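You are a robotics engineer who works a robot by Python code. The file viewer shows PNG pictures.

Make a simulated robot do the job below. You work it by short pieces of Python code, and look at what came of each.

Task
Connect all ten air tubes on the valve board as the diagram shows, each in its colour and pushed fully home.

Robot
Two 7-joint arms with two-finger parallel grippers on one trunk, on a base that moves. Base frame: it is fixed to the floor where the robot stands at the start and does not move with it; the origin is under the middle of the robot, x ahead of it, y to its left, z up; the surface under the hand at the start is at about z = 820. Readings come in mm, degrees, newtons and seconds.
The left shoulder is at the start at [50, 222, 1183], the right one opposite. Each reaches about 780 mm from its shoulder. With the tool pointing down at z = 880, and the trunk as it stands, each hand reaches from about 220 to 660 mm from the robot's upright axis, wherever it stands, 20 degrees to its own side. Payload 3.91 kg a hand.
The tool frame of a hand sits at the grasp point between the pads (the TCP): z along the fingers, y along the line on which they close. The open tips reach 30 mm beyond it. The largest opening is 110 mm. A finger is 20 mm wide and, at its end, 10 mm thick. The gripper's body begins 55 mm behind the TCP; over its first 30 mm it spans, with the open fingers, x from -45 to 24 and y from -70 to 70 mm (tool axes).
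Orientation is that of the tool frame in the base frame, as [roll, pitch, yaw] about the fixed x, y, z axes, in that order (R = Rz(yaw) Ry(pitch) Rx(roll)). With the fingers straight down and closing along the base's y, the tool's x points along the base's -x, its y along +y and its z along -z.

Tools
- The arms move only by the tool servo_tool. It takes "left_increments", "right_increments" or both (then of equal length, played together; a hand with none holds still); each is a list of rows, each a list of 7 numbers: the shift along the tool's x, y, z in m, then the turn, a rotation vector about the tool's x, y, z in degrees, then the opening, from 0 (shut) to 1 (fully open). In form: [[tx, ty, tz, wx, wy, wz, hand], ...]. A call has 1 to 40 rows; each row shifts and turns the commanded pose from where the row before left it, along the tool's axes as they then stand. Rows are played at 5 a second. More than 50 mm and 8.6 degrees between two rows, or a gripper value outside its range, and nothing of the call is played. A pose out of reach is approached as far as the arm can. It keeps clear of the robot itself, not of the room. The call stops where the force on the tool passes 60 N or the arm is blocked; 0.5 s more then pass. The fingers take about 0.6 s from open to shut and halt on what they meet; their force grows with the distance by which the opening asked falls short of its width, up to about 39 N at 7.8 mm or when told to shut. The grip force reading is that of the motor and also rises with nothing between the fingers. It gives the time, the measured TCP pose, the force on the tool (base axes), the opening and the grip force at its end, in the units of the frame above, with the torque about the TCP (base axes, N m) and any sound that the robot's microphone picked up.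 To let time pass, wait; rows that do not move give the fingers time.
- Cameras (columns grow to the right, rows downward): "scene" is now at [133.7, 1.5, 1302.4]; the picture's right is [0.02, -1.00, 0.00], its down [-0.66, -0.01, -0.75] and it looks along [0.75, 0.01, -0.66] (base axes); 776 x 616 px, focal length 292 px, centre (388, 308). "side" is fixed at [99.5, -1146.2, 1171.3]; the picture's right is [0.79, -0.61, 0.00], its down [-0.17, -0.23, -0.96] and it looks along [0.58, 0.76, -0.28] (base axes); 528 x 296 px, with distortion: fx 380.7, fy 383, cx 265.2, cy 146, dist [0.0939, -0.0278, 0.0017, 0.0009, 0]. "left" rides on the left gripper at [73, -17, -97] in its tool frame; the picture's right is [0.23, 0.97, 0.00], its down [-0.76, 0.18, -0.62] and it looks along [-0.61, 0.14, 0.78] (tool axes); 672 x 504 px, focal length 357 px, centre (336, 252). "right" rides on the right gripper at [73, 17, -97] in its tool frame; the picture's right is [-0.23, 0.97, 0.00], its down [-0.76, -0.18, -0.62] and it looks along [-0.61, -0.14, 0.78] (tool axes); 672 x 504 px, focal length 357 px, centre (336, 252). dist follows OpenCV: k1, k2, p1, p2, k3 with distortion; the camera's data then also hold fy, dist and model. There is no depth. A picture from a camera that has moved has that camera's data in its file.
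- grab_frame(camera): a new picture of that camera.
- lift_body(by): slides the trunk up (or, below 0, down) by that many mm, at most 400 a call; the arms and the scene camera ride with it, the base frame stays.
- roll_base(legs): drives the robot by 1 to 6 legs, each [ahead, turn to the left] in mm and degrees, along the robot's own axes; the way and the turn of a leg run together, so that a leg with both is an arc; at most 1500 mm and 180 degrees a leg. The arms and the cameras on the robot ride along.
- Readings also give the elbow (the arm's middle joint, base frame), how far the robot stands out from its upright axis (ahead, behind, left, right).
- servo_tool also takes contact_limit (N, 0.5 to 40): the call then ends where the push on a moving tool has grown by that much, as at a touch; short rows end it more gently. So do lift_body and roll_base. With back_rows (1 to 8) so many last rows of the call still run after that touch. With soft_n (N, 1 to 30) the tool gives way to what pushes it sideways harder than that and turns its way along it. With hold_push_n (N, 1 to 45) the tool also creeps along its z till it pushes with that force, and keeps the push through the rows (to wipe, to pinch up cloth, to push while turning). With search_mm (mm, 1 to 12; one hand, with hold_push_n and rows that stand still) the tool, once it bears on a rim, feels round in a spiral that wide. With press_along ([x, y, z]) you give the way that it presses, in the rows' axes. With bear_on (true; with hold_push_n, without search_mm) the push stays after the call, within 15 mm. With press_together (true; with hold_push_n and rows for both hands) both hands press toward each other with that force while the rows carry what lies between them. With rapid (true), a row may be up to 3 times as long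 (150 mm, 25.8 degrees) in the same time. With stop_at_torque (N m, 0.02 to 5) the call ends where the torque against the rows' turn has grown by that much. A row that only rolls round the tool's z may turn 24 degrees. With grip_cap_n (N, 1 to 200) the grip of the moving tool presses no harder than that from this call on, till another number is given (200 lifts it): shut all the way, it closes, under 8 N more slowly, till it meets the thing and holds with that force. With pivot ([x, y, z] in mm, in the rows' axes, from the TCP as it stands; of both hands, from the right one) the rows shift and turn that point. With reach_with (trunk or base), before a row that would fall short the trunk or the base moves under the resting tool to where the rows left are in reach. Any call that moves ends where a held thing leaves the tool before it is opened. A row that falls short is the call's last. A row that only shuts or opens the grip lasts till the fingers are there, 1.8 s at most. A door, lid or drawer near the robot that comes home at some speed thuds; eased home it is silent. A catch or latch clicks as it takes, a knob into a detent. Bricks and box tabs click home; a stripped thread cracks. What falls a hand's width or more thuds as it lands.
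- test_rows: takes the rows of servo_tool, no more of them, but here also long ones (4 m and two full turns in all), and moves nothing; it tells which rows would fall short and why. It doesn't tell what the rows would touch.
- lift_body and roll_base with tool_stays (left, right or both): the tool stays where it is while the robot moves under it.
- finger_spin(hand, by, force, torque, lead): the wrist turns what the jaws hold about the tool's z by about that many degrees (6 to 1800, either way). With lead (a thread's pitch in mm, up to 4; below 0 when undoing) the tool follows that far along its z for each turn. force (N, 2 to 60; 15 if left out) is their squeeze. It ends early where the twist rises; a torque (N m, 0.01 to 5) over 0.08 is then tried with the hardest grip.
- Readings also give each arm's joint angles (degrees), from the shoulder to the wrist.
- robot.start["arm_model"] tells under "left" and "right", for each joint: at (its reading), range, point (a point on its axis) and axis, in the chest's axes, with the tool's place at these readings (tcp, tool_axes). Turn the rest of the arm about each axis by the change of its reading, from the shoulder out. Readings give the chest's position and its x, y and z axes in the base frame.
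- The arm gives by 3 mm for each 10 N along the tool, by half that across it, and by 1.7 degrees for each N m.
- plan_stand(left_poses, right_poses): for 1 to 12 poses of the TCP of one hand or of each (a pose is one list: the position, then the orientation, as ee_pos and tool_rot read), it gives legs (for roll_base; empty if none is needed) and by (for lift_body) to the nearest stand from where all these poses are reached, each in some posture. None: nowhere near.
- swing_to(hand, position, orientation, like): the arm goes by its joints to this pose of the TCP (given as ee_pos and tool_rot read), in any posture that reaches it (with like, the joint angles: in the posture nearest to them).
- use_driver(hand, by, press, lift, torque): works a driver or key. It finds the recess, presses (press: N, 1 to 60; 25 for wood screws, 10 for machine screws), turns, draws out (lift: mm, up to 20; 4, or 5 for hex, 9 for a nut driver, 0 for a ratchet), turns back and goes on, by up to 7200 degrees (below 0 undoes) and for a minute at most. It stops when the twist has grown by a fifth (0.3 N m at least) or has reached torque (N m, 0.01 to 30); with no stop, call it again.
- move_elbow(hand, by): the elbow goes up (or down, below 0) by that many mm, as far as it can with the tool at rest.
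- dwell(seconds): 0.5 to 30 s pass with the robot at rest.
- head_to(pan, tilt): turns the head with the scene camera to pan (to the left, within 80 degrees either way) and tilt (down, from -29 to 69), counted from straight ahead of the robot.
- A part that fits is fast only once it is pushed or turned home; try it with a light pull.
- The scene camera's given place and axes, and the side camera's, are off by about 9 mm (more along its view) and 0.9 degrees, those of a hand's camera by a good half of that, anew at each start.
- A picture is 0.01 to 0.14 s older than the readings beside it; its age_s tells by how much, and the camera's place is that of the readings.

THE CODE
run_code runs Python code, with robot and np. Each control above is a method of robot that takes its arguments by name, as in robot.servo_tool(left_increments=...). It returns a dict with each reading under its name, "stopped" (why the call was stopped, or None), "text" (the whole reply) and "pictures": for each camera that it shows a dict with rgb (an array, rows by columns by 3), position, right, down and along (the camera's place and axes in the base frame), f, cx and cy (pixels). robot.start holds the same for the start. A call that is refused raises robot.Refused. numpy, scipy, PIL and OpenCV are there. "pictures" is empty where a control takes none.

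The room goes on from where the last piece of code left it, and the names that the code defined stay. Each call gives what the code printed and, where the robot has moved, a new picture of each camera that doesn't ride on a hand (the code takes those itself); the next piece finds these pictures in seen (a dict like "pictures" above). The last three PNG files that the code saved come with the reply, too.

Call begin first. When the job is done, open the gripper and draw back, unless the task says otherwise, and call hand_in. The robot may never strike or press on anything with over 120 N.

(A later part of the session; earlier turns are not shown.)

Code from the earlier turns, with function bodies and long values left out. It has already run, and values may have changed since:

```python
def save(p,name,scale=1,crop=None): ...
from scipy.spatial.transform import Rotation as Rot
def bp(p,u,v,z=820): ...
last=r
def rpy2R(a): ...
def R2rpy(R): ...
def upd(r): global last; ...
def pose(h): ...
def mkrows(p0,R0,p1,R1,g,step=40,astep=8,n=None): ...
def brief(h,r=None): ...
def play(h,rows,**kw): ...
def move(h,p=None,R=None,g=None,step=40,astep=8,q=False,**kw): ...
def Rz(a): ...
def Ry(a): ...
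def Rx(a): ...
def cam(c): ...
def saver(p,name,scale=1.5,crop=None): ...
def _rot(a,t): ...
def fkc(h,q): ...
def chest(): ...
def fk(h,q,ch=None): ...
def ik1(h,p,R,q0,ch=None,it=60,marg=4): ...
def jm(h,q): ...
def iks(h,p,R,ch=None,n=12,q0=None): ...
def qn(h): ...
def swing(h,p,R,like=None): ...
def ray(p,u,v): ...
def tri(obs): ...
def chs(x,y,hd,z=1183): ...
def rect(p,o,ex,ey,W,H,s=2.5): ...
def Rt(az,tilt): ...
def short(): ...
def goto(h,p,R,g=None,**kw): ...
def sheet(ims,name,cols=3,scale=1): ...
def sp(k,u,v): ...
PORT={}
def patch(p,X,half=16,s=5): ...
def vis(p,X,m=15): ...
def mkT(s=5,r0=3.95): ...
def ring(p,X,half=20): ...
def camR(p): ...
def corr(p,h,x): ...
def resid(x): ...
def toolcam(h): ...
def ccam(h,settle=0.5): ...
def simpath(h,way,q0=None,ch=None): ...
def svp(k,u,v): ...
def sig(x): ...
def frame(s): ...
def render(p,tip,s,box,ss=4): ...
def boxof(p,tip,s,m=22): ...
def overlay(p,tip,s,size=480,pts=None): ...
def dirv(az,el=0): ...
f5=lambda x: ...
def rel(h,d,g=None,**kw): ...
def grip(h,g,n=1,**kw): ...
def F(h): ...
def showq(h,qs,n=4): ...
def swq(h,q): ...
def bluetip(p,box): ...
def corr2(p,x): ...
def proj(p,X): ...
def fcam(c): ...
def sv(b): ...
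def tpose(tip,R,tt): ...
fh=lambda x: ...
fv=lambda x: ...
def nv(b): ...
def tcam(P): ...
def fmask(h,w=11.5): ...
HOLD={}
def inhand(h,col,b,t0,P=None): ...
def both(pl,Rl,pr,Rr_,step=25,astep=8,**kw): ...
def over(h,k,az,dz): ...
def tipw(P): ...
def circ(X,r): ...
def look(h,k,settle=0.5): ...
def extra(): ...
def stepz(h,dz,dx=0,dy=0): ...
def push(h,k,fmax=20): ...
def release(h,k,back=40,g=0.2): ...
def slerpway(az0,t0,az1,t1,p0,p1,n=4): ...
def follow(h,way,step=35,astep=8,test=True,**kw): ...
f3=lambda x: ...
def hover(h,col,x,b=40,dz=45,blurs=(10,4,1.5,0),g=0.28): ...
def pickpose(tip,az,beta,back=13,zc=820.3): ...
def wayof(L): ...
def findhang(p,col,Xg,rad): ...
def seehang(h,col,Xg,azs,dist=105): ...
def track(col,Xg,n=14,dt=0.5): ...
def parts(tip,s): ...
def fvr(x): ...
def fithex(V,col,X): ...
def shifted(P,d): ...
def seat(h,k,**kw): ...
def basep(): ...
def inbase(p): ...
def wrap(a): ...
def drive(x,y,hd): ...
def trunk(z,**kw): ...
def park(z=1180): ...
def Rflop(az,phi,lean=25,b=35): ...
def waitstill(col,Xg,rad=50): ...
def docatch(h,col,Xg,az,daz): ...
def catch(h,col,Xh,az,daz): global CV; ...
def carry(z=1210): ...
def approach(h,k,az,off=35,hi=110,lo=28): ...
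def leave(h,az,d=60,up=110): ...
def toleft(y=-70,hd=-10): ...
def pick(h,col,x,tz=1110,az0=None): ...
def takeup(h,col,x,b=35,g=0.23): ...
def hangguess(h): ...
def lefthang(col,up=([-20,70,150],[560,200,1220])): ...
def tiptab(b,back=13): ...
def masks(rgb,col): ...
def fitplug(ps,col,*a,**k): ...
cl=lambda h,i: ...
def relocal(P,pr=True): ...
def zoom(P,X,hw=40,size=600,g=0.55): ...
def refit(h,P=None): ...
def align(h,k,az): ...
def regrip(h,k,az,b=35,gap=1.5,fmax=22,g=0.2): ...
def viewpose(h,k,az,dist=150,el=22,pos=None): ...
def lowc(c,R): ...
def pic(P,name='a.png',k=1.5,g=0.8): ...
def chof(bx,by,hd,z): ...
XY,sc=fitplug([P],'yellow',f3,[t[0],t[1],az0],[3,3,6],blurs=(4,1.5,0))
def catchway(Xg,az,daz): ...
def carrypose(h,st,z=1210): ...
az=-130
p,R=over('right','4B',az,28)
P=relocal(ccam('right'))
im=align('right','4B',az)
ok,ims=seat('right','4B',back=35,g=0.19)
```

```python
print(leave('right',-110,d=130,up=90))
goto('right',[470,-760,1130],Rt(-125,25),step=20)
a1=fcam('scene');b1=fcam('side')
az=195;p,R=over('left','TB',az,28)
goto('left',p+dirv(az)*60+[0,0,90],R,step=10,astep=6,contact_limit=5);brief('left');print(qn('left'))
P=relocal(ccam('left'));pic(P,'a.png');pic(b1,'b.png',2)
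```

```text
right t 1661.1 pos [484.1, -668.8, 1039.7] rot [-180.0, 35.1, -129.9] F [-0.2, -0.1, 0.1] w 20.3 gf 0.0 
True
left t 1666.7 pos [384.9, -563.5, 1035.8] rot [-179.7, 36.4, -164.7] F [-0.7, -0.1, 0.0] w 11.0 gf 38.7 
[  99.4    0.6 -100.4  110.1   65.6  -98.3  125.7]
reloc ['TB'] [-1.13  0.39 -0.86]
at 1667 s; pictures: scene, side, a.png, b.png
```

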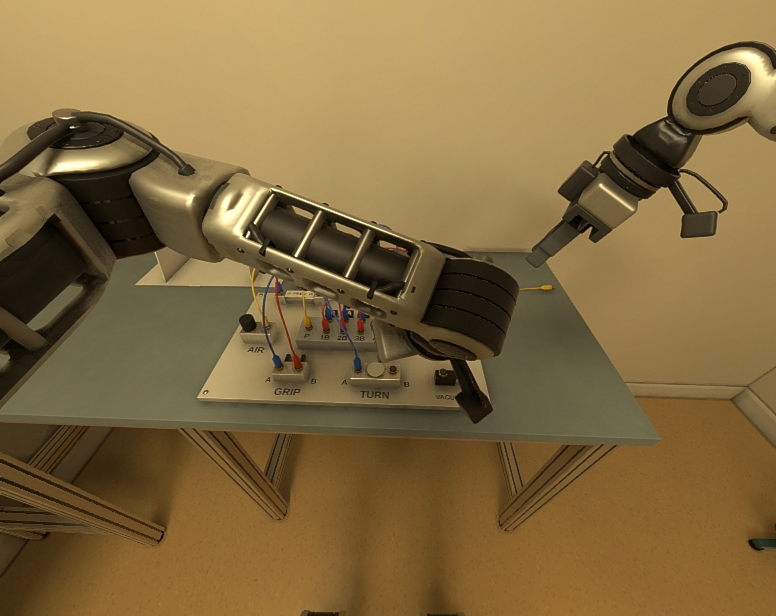

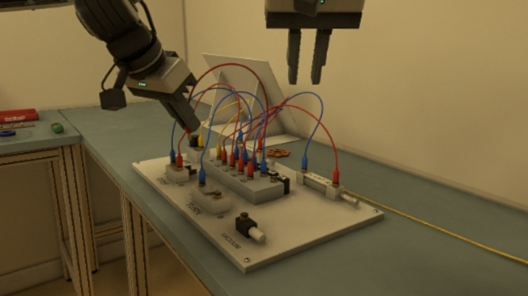

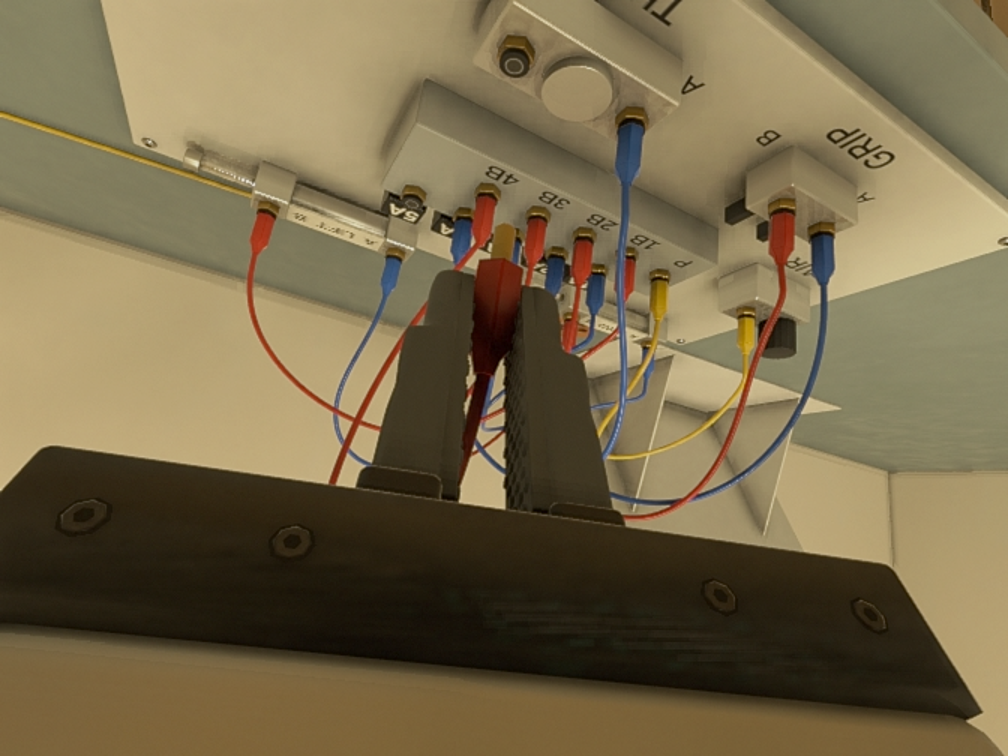

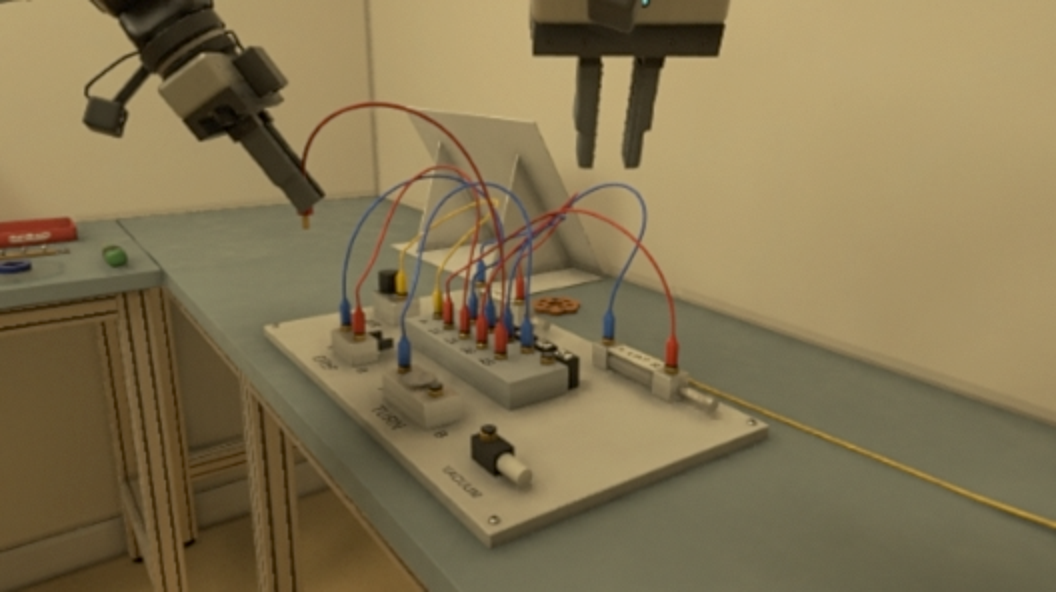

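```python
goto('left',p+dirv(az)*25+[0,0,10],R,step=10,contact_limit=5);print(last['stopped'])
goto('left',p,R,step=8,contact_limit=5);print(last['stopped'],F('left'))
im=align('left','TB',az);save(im,'b.png');pic(HOLD['left']['P'],'a.png')
```

```text
None
None [-0.7 -0.1  0.2]
left refit n,y [0.08 0.16] 0.24 width 11.0
reloc ['TB'] [-0.55  0.88 -0.31]
left TB tip-port [-1.05  0.04 13.27] axis [-0. -0. -1.] F [ 0.5 -0.6  0.2]
reloc ['TB'] [-0.18  0.62  0.06]
left TB tip-port [-0.21 -0.04  4.66] axis [-0. -0. -1.] F [1.1 0.6 0. ]
at 1675 s; pictures: scene, side, b.png, a.png
```

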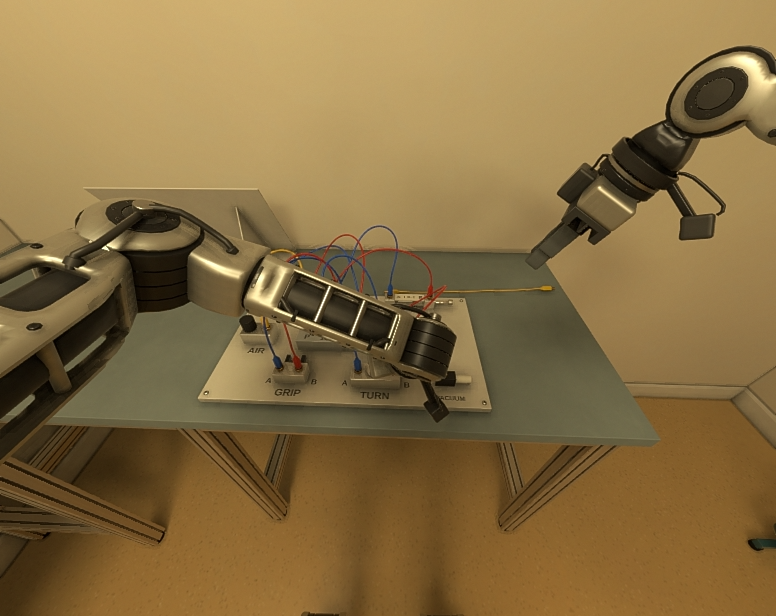

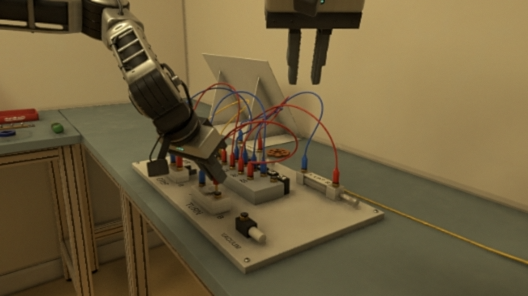

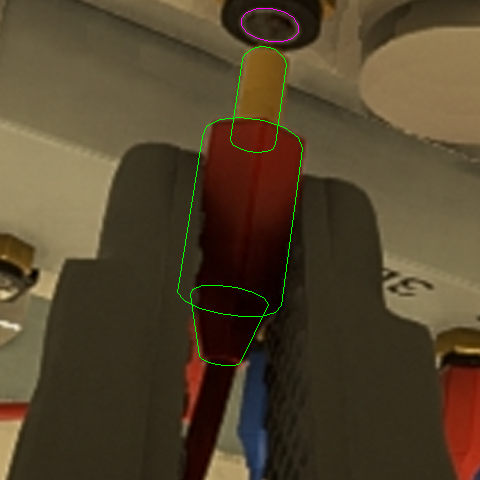

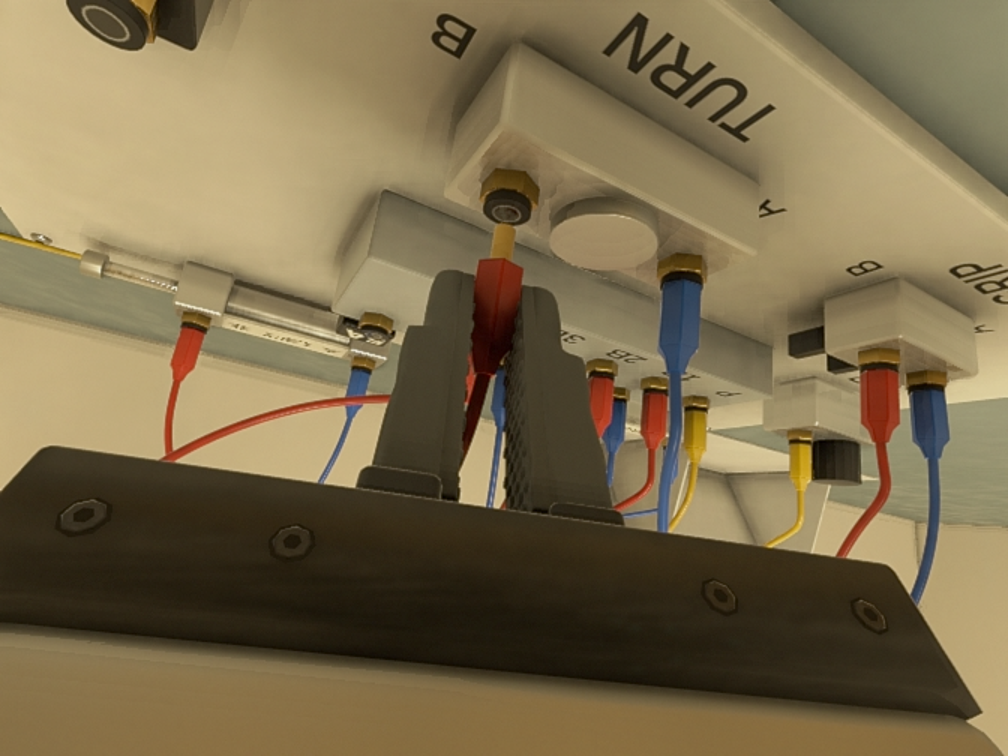

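```python
def Rax(a,deg): return Rot.from_rotvec(np.radians(deg)*np.array(a,float)/np.linalg.norm(a)).as_matrix()
az=195;p,R=over('left','TB',az,28)
goto('left',p+[0,0,5],R,step=8)
goto('left',p+dirv(az)*50+[-10,25,110],R,step=10,contact_limit=5);print(last['stopped'])
b1=fcam('side')
R2=Rax([1,0.25,0],-22)@R;print('plug up dir',-(R2@sv(HOLD['left']['b'])))
tip=PORT['TB']+[-55,15,135]
w=[(tpose(tip,R2,HOLD['left']['tip']),R2),(tpose(PORT['TB']+[-15,0,50],R2,HOLD['left']['tip']),R2)]
print(simpath('left',w))
goto('left',*w[0],step=10,astep=4,contact_limit=5);print(last['stopped']);b2=fcam('side');P=ccam('left');pic(P,'b.png')
sheet([b1,b2],'a.png',cols=1,scale=2)
```

```text
None
plug up dir [-0.09  0.36  0.93]
(array([  82.92,   18.84, -104.12,  118.14,   34.1 ,  -82.11,  132.24]), np.float64(13.3), np.float64(0.0))
None
at 1684 s; pictures: scene, side, b.png, a.png
```

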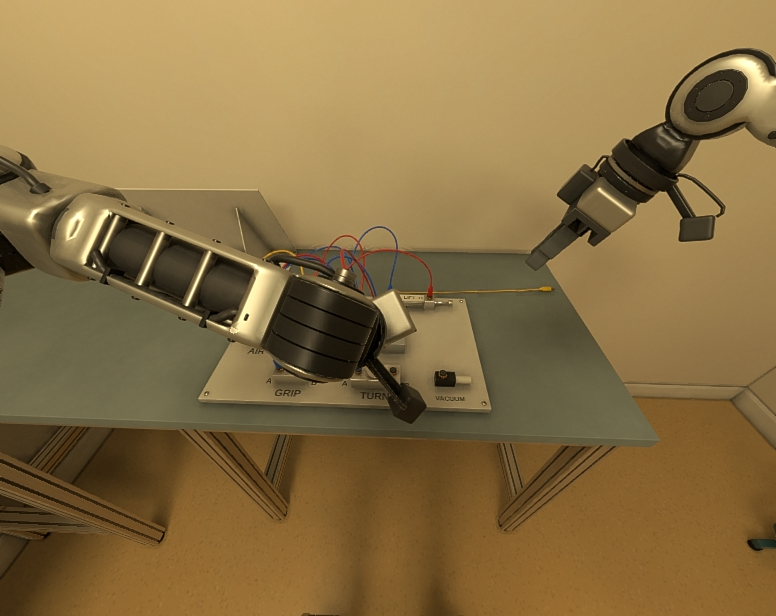

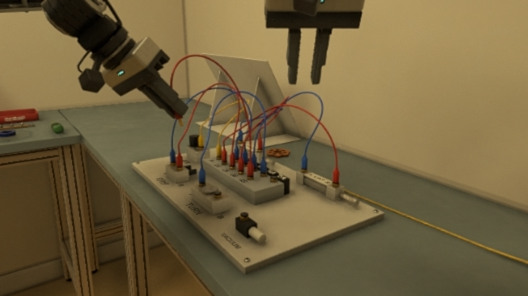

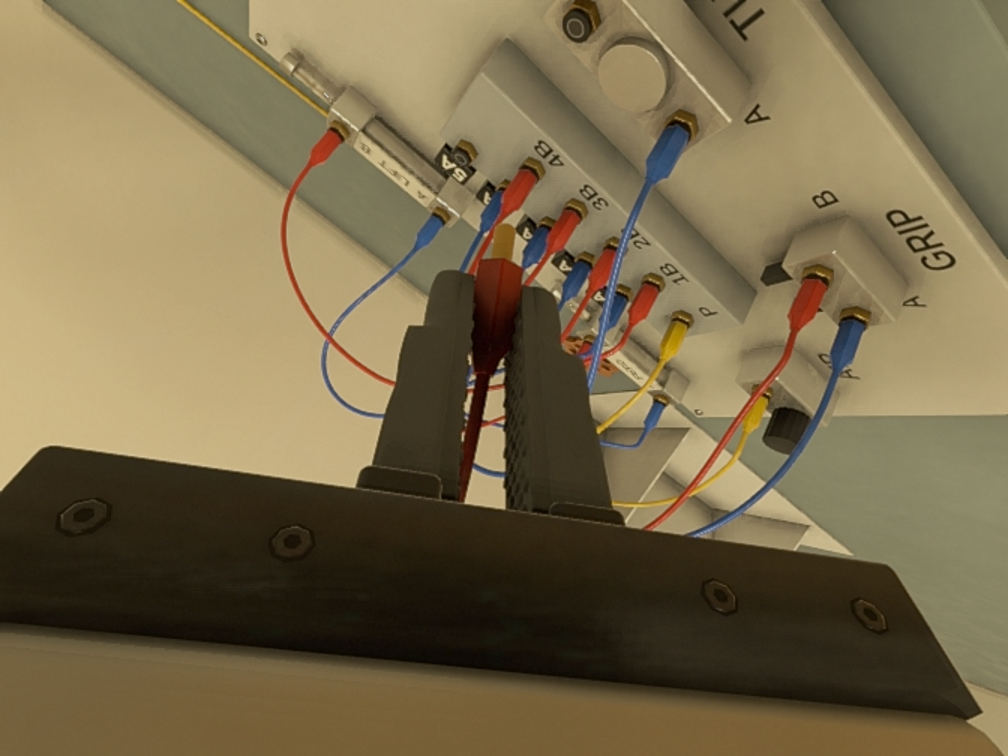

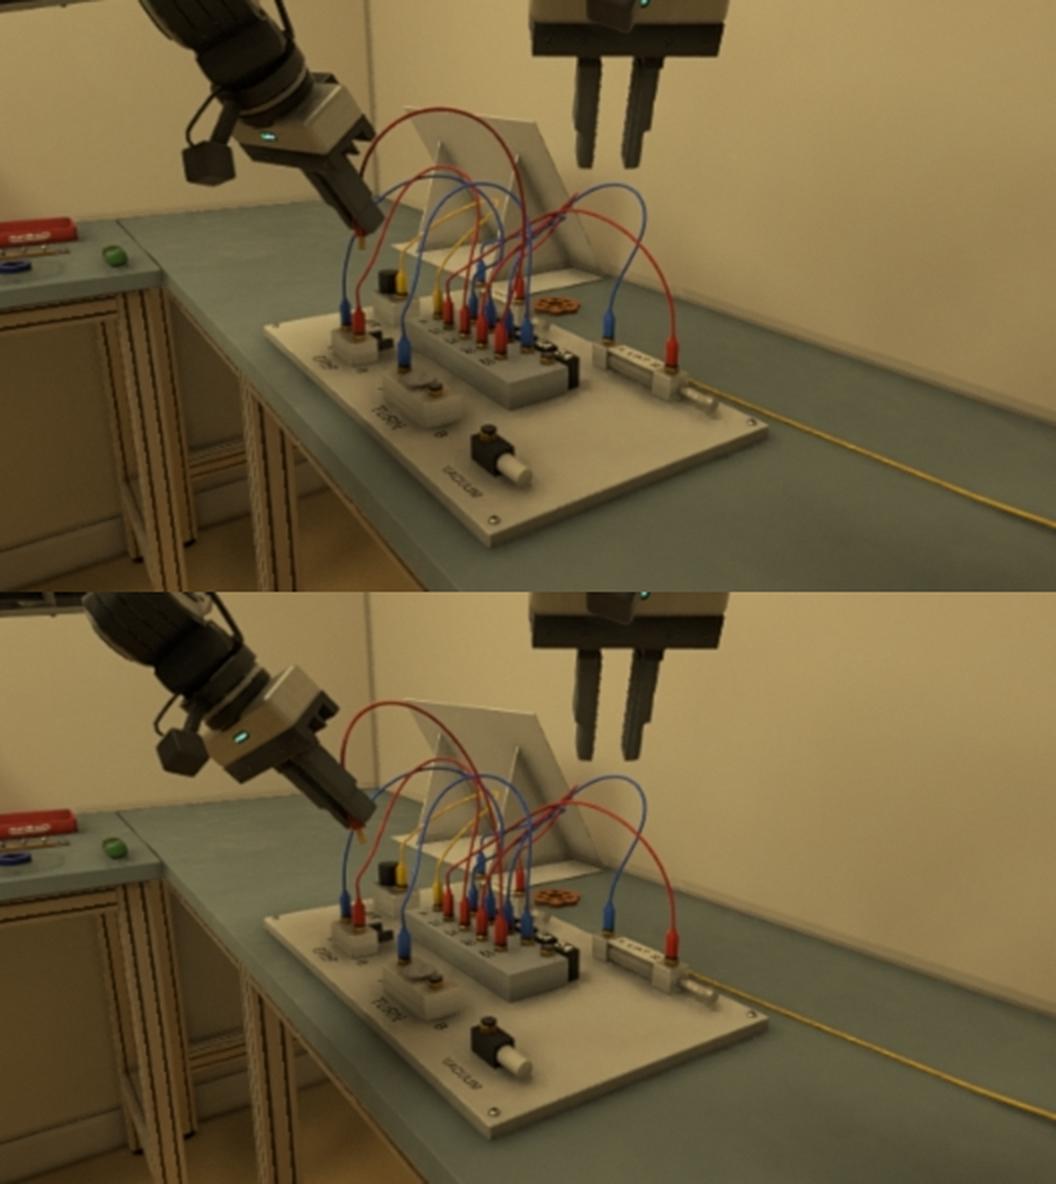

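```python
goto('left',*w[1],step=8,contact_limit=4);print(last['stopped']);b1=fcam('side')
goto('left',tpose(PORT['TB']+[-3,0,25],R2,HOLD['left']['tip']),R2,step=6,contact_limit=4);print(last['stopped']);b2=fcam('side')
p,R=over('left','TB',az,22)
goto('left',p,R,step=4,astep=2.5,contact_limit=4);print(last['stopped']);upd(robot.dwell(seconds=1.5));b3=fcam('side')
P=ccam('left');pic(P,'b.png')
sheet([b['rgb'][30:270,100:420] for b in (b1,b2,b3)],'a.png',cols=3,scale=2)
```

```text
None
None
None
at 1694 s; pictures: scene, side, b.png, a.png
```

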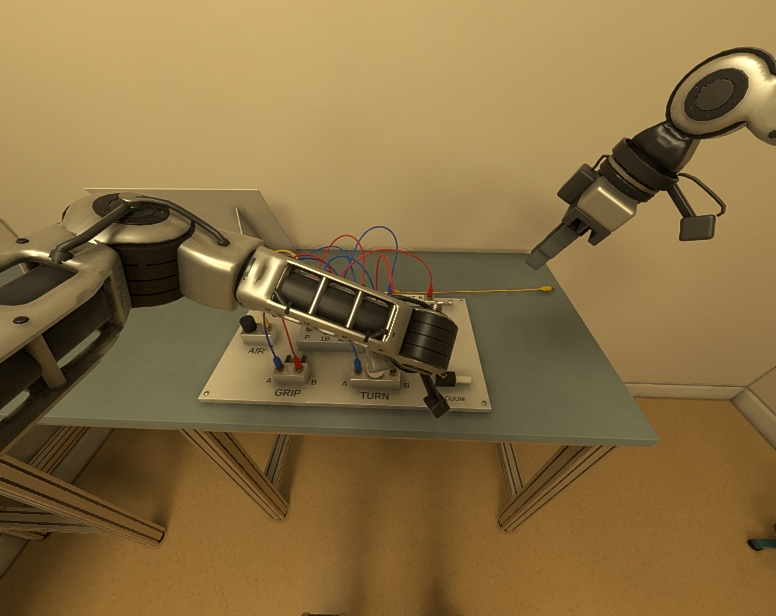

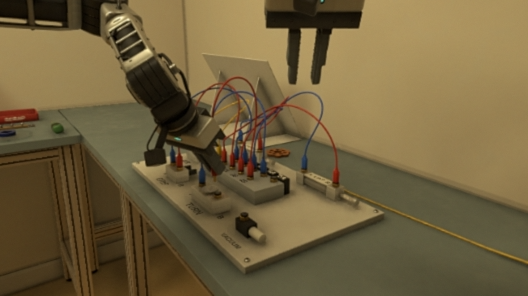

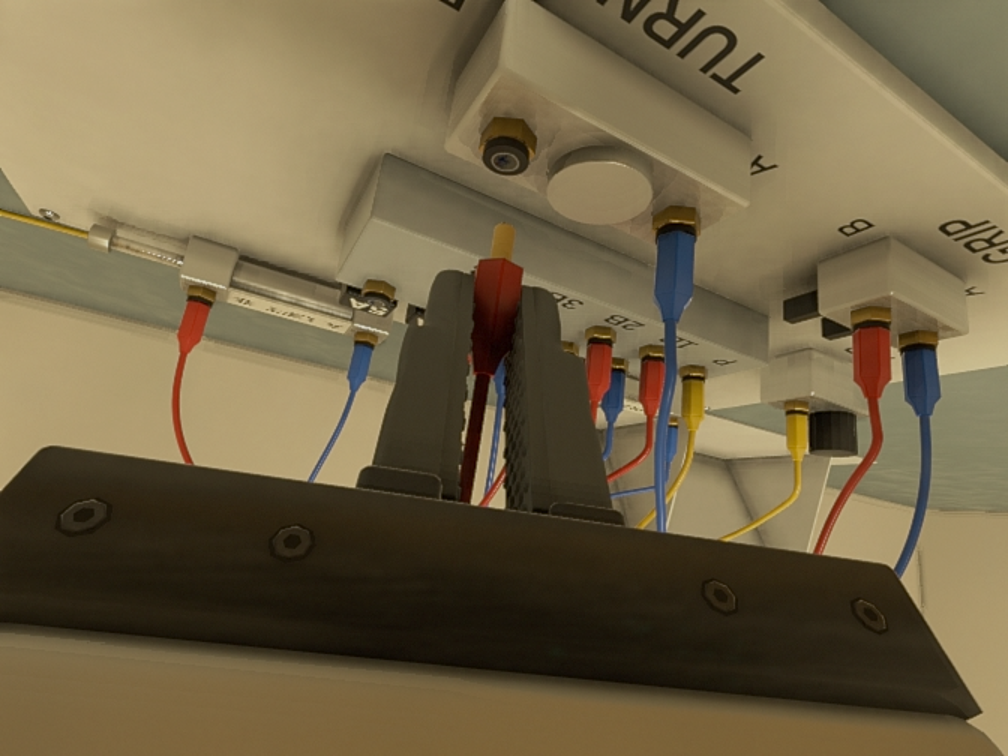

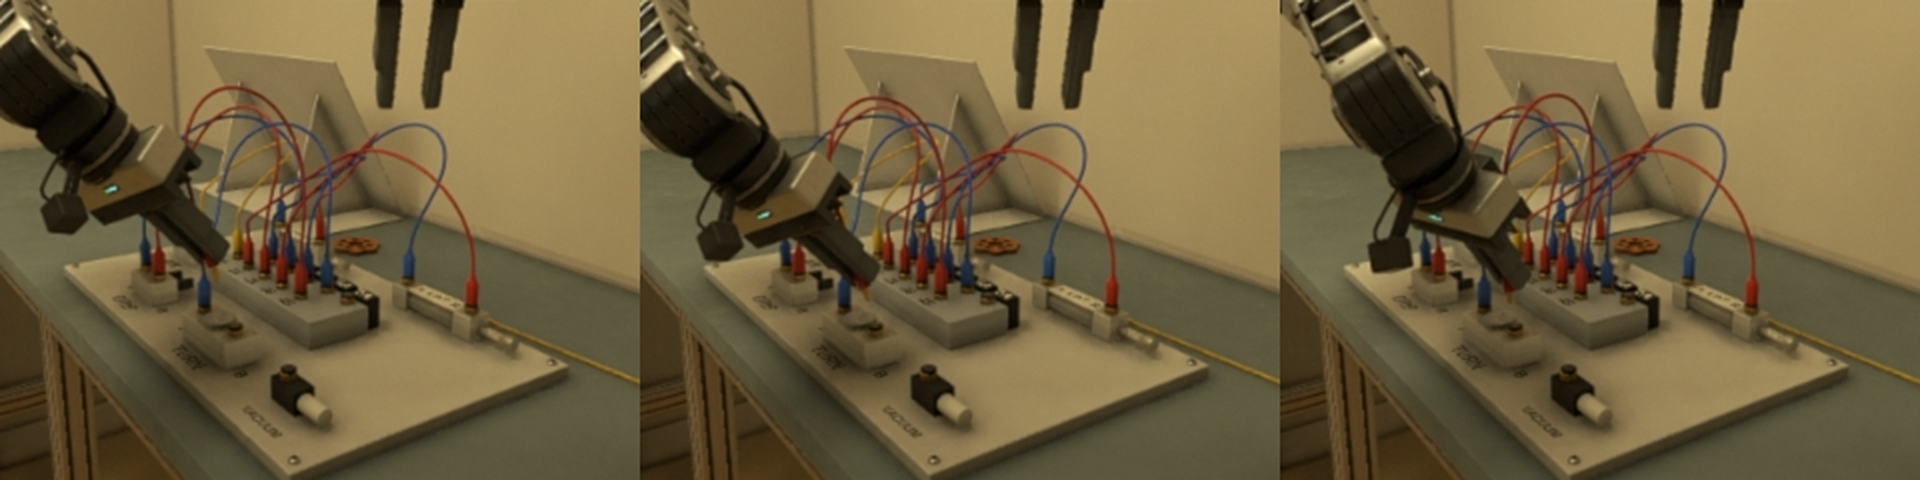

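```python
im=align('left','TB',az)
ok,ims=seat('left','TB',back=35,g=0.19);print(ok);sheet([im]+ims,'a.png',cols=3)
```

```text
left refit n,y [0.08 0.18] 0.24 width 11.0
reloc ['TB'] [-0.16  0.34 -0.03]
left TB tip-port [-0.11  0.54 12.66] axis [-0.  0. -1.] F [-0.8  0.2 -0.6]
reloc ['TB'] [-0.58  0.76 -0.42]
left TB tip-port [ 0.43 -0.47  4.47] axis [-0.  0. -1.] F [-0.3 -0.8 -0.5]
ON RIM?
1/0.8:0(1) | -1/-1.9:-0(0) | -3/-3.6:2(2) | -5/-3.6:8(2) | -7/-3.7:12(2) | -9/-3.7:17(4) | -11/-3.8:20(3) | -13/-3.1:24(3)
reloc [] [0. 0. 0.]
left TB tip-port [ 0.62 -0.76 -2.17] axis [ 0.02  0.01 -1.  ] F [-2.4  2.4 24.2]
NOT SEATED
False
at 1703 s; pictures: scene, side, a.png
```

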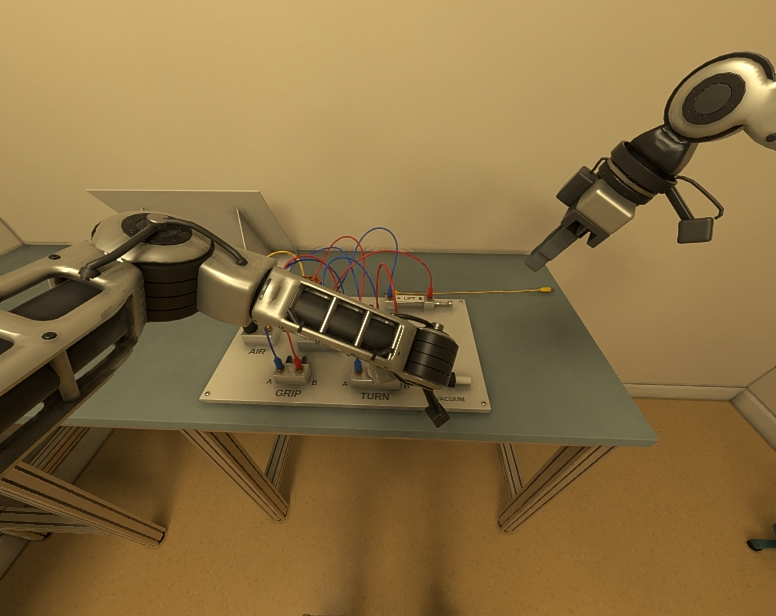

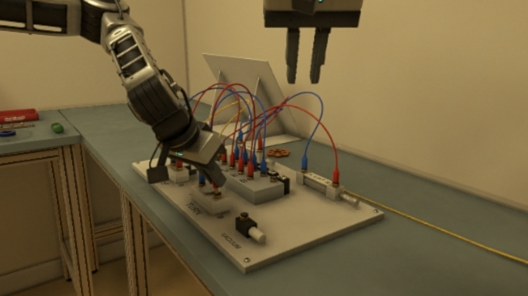

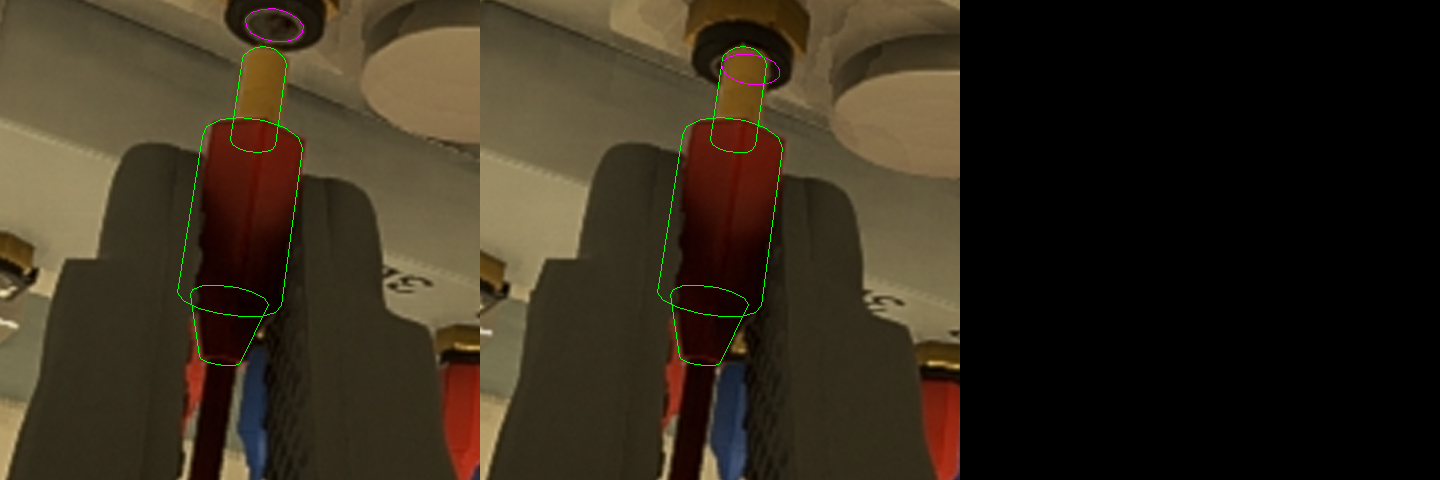

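```python
for i in range(4):
    stepz('left',2.2);print(last['left_ee_pos'],F('left'),last['left_moment'])
P,d,im=look('left','TB');save(im,'a.png')
```

```text
[442.8, -550.1, 916.7] [-1.9  3.  18.2] [0.15, -0.12, 0.02]
[442.9, -550.1, 916.7] [-1.2  2.5 15.7] [0.16, -0.08, 0.02]
[441.3, -549.9, 916.4] [0.1 1.3 7.7] [0.05, -0.04, 0.0]
[441.4, -549.9, 916.5] [-0.1 -0.2  4. ] [0.05, -0.07, 0.04]
reloc [] [0. 0. 0.]
left TB tip-port [ 0.35 -1.87 -1.8 ] axis [ 0.  0. -1.] F [1.4 0.8 5.4]
at 1706 s; pictures: scene, side, a.png
```

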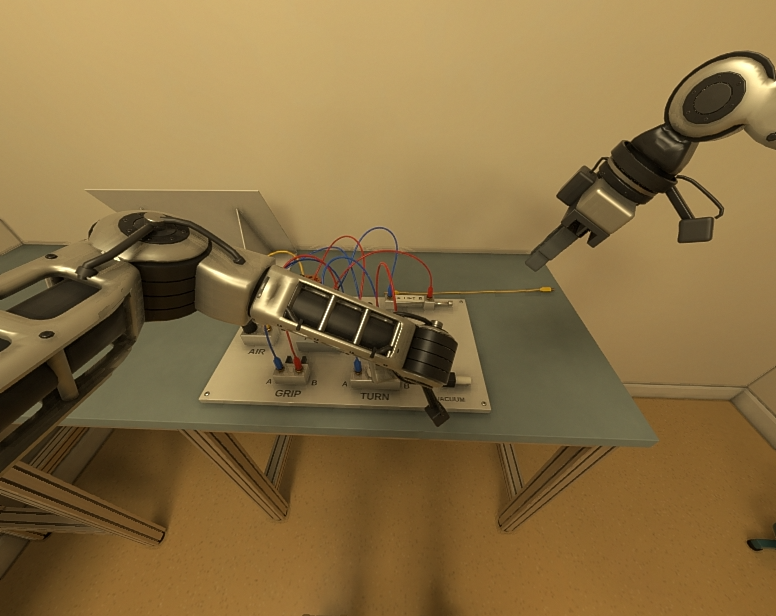

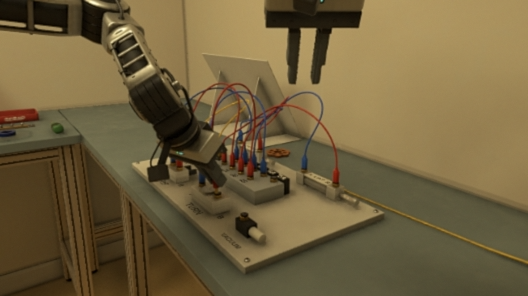

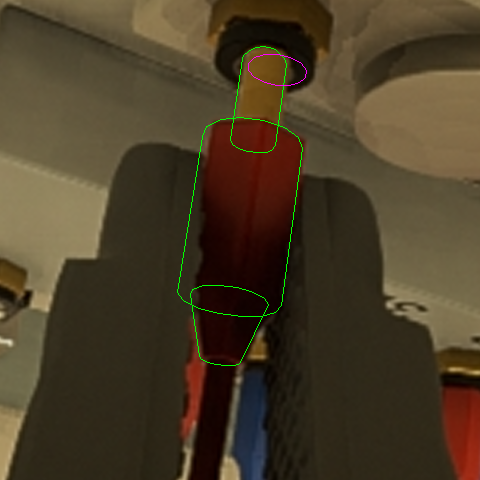

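```python
stepz('left',2.0);print(F('left'))
s=sv(HOLD['left']['b']);z0=last['left_ee_pos'][2]
r=upd(robot.servo_tool(left_increments=[[0,0,0,0,0,0,0.0]]*10,hold_push_n=16,search_mm=3,press_along=[float(v) for v in s]))
print(r['stopped'],extra());brief('left');print('sank',z0-last['left_ee_pos'][2])
P,d,im=look('left','TB');save(im,'a.png')
```

```text
[-0.8  1.  -1.2]
stopped in row 10 (left hand): it sank and bears again, or is held from two sides; the commanded pose is now the measured one ['heard: snap']
left t 1713.3 pos [445.3, -549.4, 904.0] rot [179.7, 37.1, -164.9] F [-1.8, 0.9, 2.3] w 11.0 gf 39.2 STOP:stopped in row 10 (left hand): it sank and bears again, or is held from two sides; the commanded pose is now the measured one
sank 12.600000000000023
reloc [] [0. 0. 0.]
left TB tip-port [  2.66   0.28 -14.27] axis [ 0.01  0.01 -1.  ] F [-1.5  0.7  3.2]
at 1714 s; pictures: scene, side, a.png
```

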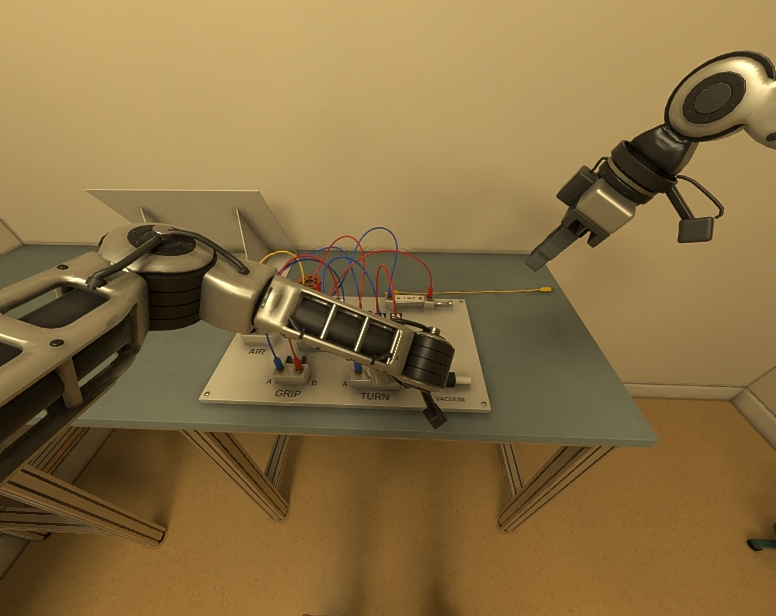

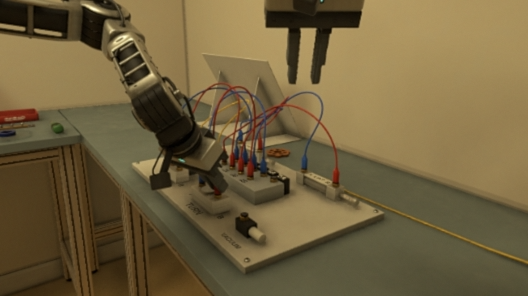

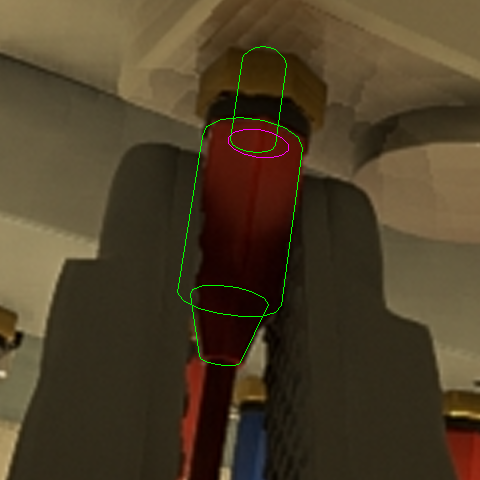

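```python
log=[]
for i in range(6):
    stepz('left',-1.8);log.append((last['left_ee_pos'][2],float(F('left')[2]),extra()))
    if F('left')[2]>16:break
print(log)
im=release('left','TB',back=35,g=0.19);save(im,'a.png')
print(leave('left',200,d=90,up=100))
```

```text
[(904.0, 4.5, []), (904.0, 9.5, []), (904.0, 14.5, []), (903.9, 18.0, [])]
pull [0.0, -2.8] rose 0.2 []
left t 1722.6 pos [425.6, -554.1, 930.6] rot [179.7, 37.1, -164.8] F [0.1, -1.0, -0.4] w 20.7 gf 0.0 
reloc [] [0. 0. 0.]
left t 1730.4 pos [338.9, -585.0, 1046.2] rot [179.8, 36.9, -164.9] F [-0.6, -0.5, 0.4] w 20.7 gf 0.1 
True
at 1730 s; pictures: scene, side, a.png
```

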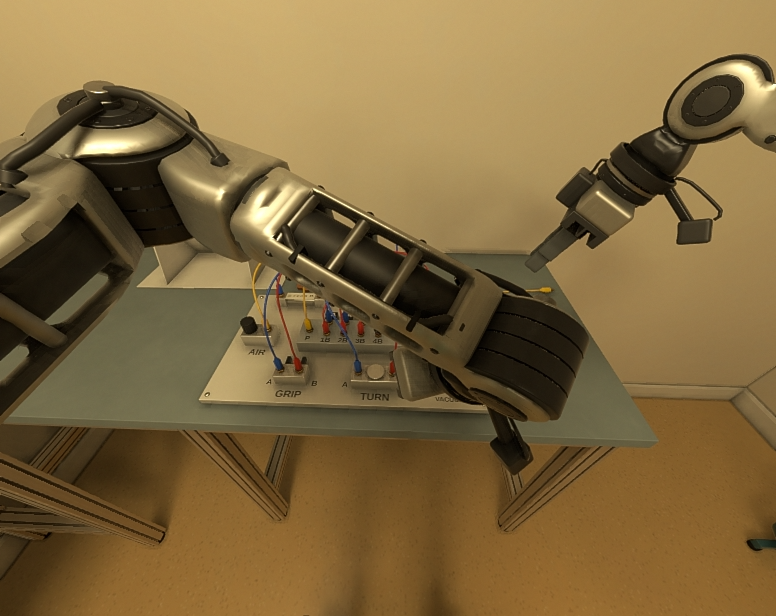

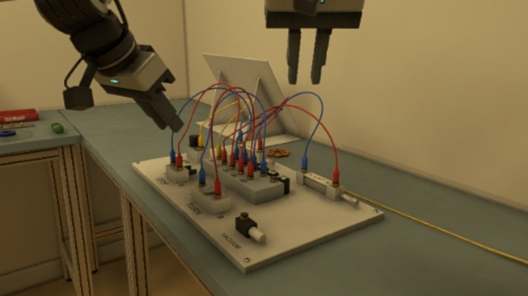

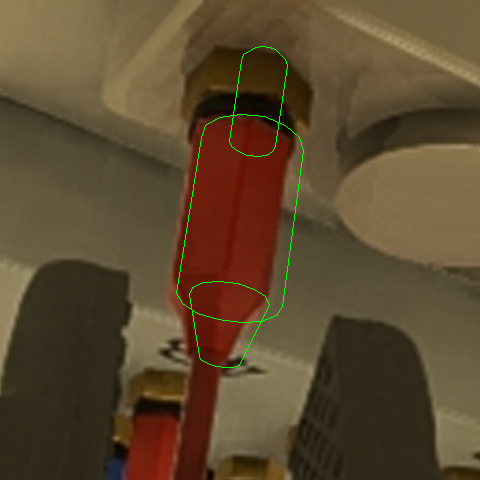

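```python
goto('left',[350,-480,1170],Rt(160,25),step=20);park(1190)
pp,RR=pickpose([XY[0],XY[1],0],XY[2],35)
for st in [(99,-692,22,1130),(99,-692,10,1130),(99,-692,30,1130),(99,-640,22,1130),(80,-600,15,1130),(99,-692,22,1180)]:
    ch=chof(*st);c,C=ch
    p0=c+C@[370,-230,0];p0[2]=1150
    way=wayof([(p0,st[2]-135,15),([700,-930,1050],-100,-20),(pp+[0,0,45],XY[2],-55)])+[(pp,RR)]
    q,m,e=simpath('right',way,qn('right'),ch);J=fk('right',q,ch)[2];print(st,np.round(q),m,e,np.round(J[3]),np.round(J[5]))
```

```text
(99, -692, 22, 1130) [  80.   33. -114.   44.   60.  -95.  -52.] 6.8 0.0 [ 519. -923. 1077.] [ 754. -809.  955.]
(99, -692, 10, 1130) [ 73.   2. -98.   3.  44. -87. -71.] 1.0 0.059 [ 466. -844. 1041.] [ 740. -811.  959.]
(99, -692, 30, 1130) [  81.   49. -114.   57.   60.  -97.  -47.] 1.2 0.0 [ 537. -943. 1090.] [ 754. -809.  955.]
(99, -640, 22, 1130) [  79.   40. -112.   46.   57.  -93.  -55.] 5.1 0.0 [ 512. -905. 1078.] [ 754. -809.  955.]
(80, -600, 15, 1130) [ 74.  25. -98.  20.  44. -85. -70.] 5.8 0.027 [ 471. -837. 1049.] [ 743. -809.  957.]
(99, -692, 22, 1180) [  72.   27. -111.   30.   58.  -90.  -55.] 11.5 0.0 [ 512. -893. 1087.] [ 754. -809.  955.]
at 1735 s; pictures: scene, side
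```

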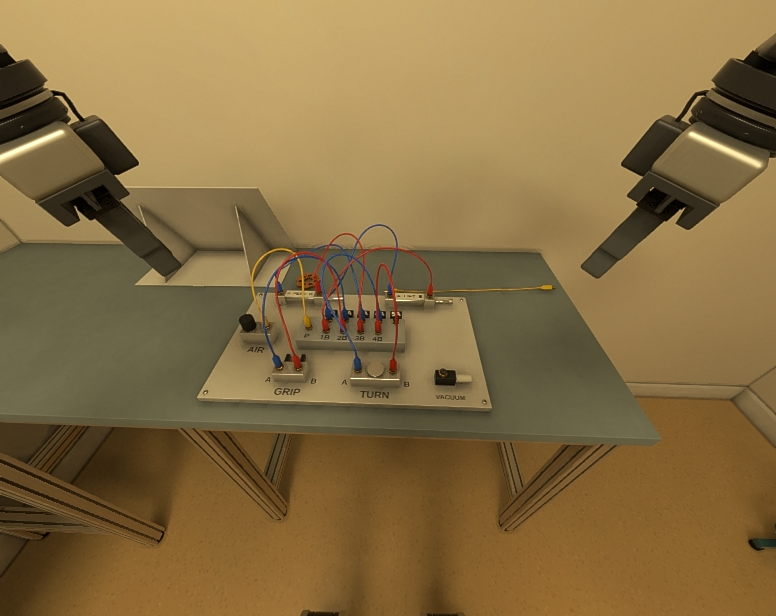

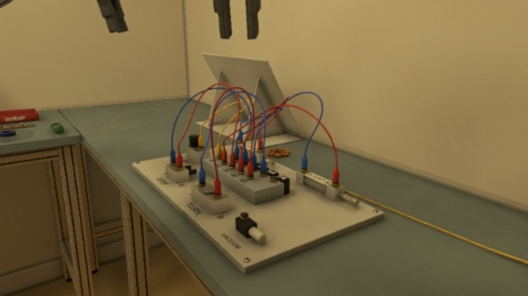

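```python
drive(-5,-730,22)
if not last['stopped']:
    r=upd(robot.roll_base(legs=[[108,0]]));print(np.round(basep(),1),r['stopped'])
upd(robot.head_to(pan=-25,tilt=40));brief('left');brief('right')
```

```text
base [  -4.5 -730.5   22.5] None
[  95.5 -687.3   22.5] None
left t 1746.2 pos [346.9, -333.2, 1189.7] rot [-179.7, 14.9, 157.6] F [-0.9, 0.0, 0.3] w 20.7 gf 0.1 
right t 1746.2 pos [524.8, -759.8, 1189.8] rot [179.9, 15.2, -112.5] F [-0.1, 0.4, 0.8] w 20.3 gf 0.0
at 1746 s; pictures: scene, side
```

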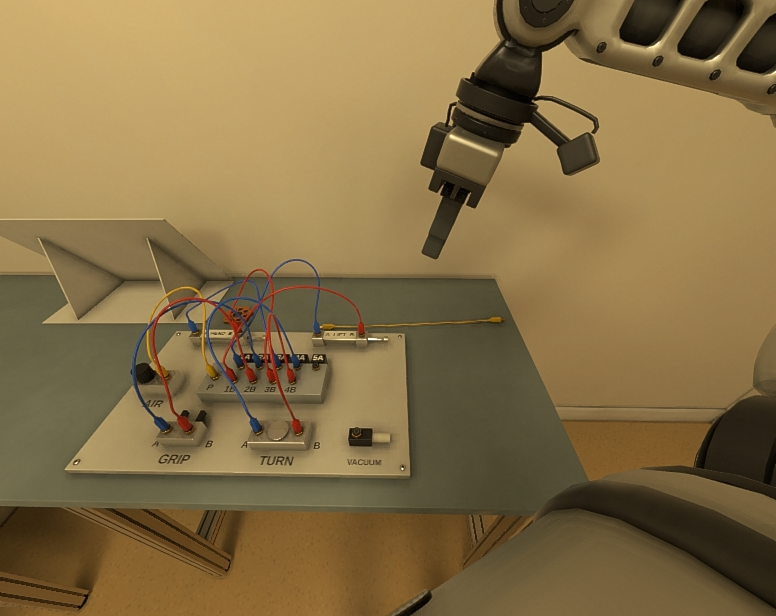

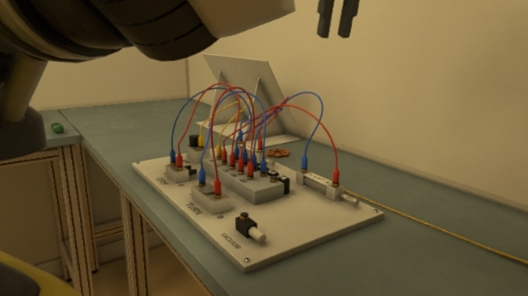

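```python
trunk(1150,tool_stays='both');grip('right',0.28)
p0=pose('right')[0]
way=wayof([(p0,-112,15),([700,-940,1080],-100,-10),([750,-970,950],-92,-40),(pp+[0,0,45],XY[2],-55)])
q,m,e=simpath('right',way+[(pp,RR)]);print(np.round(q),m,e)
if e<0.01 and follow('right',way,step=25):
    print(qn('right'),last['right_elbow'])
    x,P=hover('right','yellow',XY,35);pic(P,'a.png');save(overlay(P,*f3(x)),'b.png')
```

```text
[  75.   32. -110.   37.   57.  -93.  -54.] 8.5 0.0
[  87.3   34.2 -126.4   47.    69.7  -93.8  -51.6] [519.8, -920.2, 1125.5]
plug [  758.85 -1011.21   -88.45] 0.53
at 1755 s; pictures: scene, side, a.png, b.png
```

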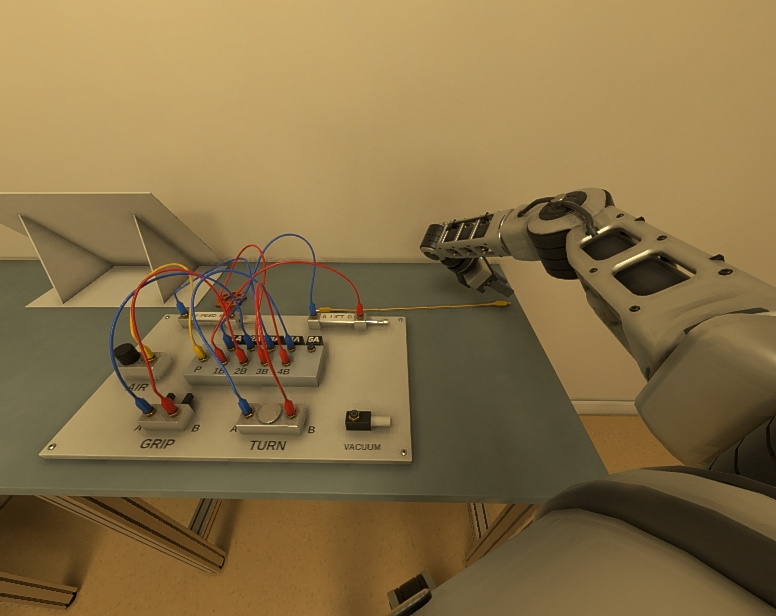

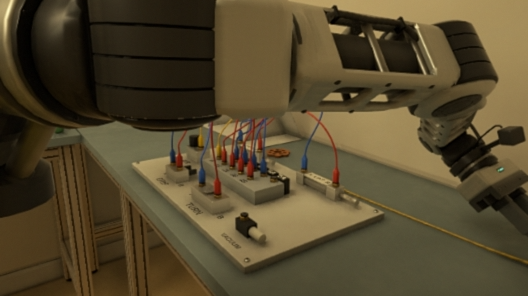

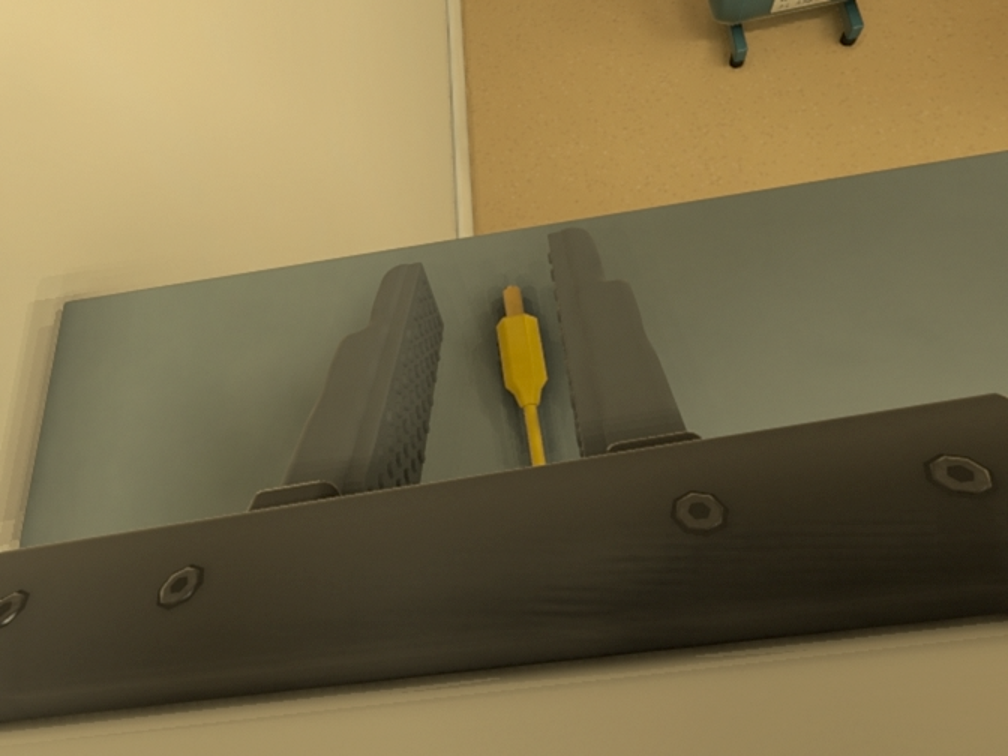

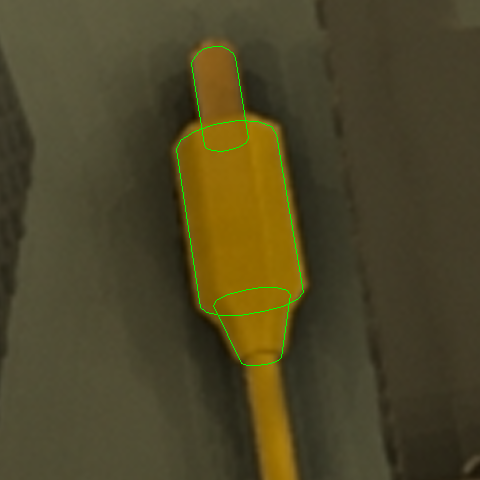

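```python
im=takeup('right','yellow',x,g=0.26)
P=ccam('right',0);pic(P,'a.png');save(im,'b.png');print(qn('right'))
```

```text
plug [  759.44 -1009.76   -88.29] 0.5
touch True [ 757.58 -987.24  819.14]
right t 1759.6 pos [757.1, -968.5, 844.6] rot [179.8, -54.7, -88.1] F [1.4, 0.3, -0.6] w 12.5 gf 39.1 
right inhand [-0.8   0.72] 0.15 tip [ 9.86  0.72 46.85]
[  82.    34.1 -119.7   43.7   64.8  -93.1  -52.2]
at 1761 s; pictures: scene, side, a.png, b.png
```

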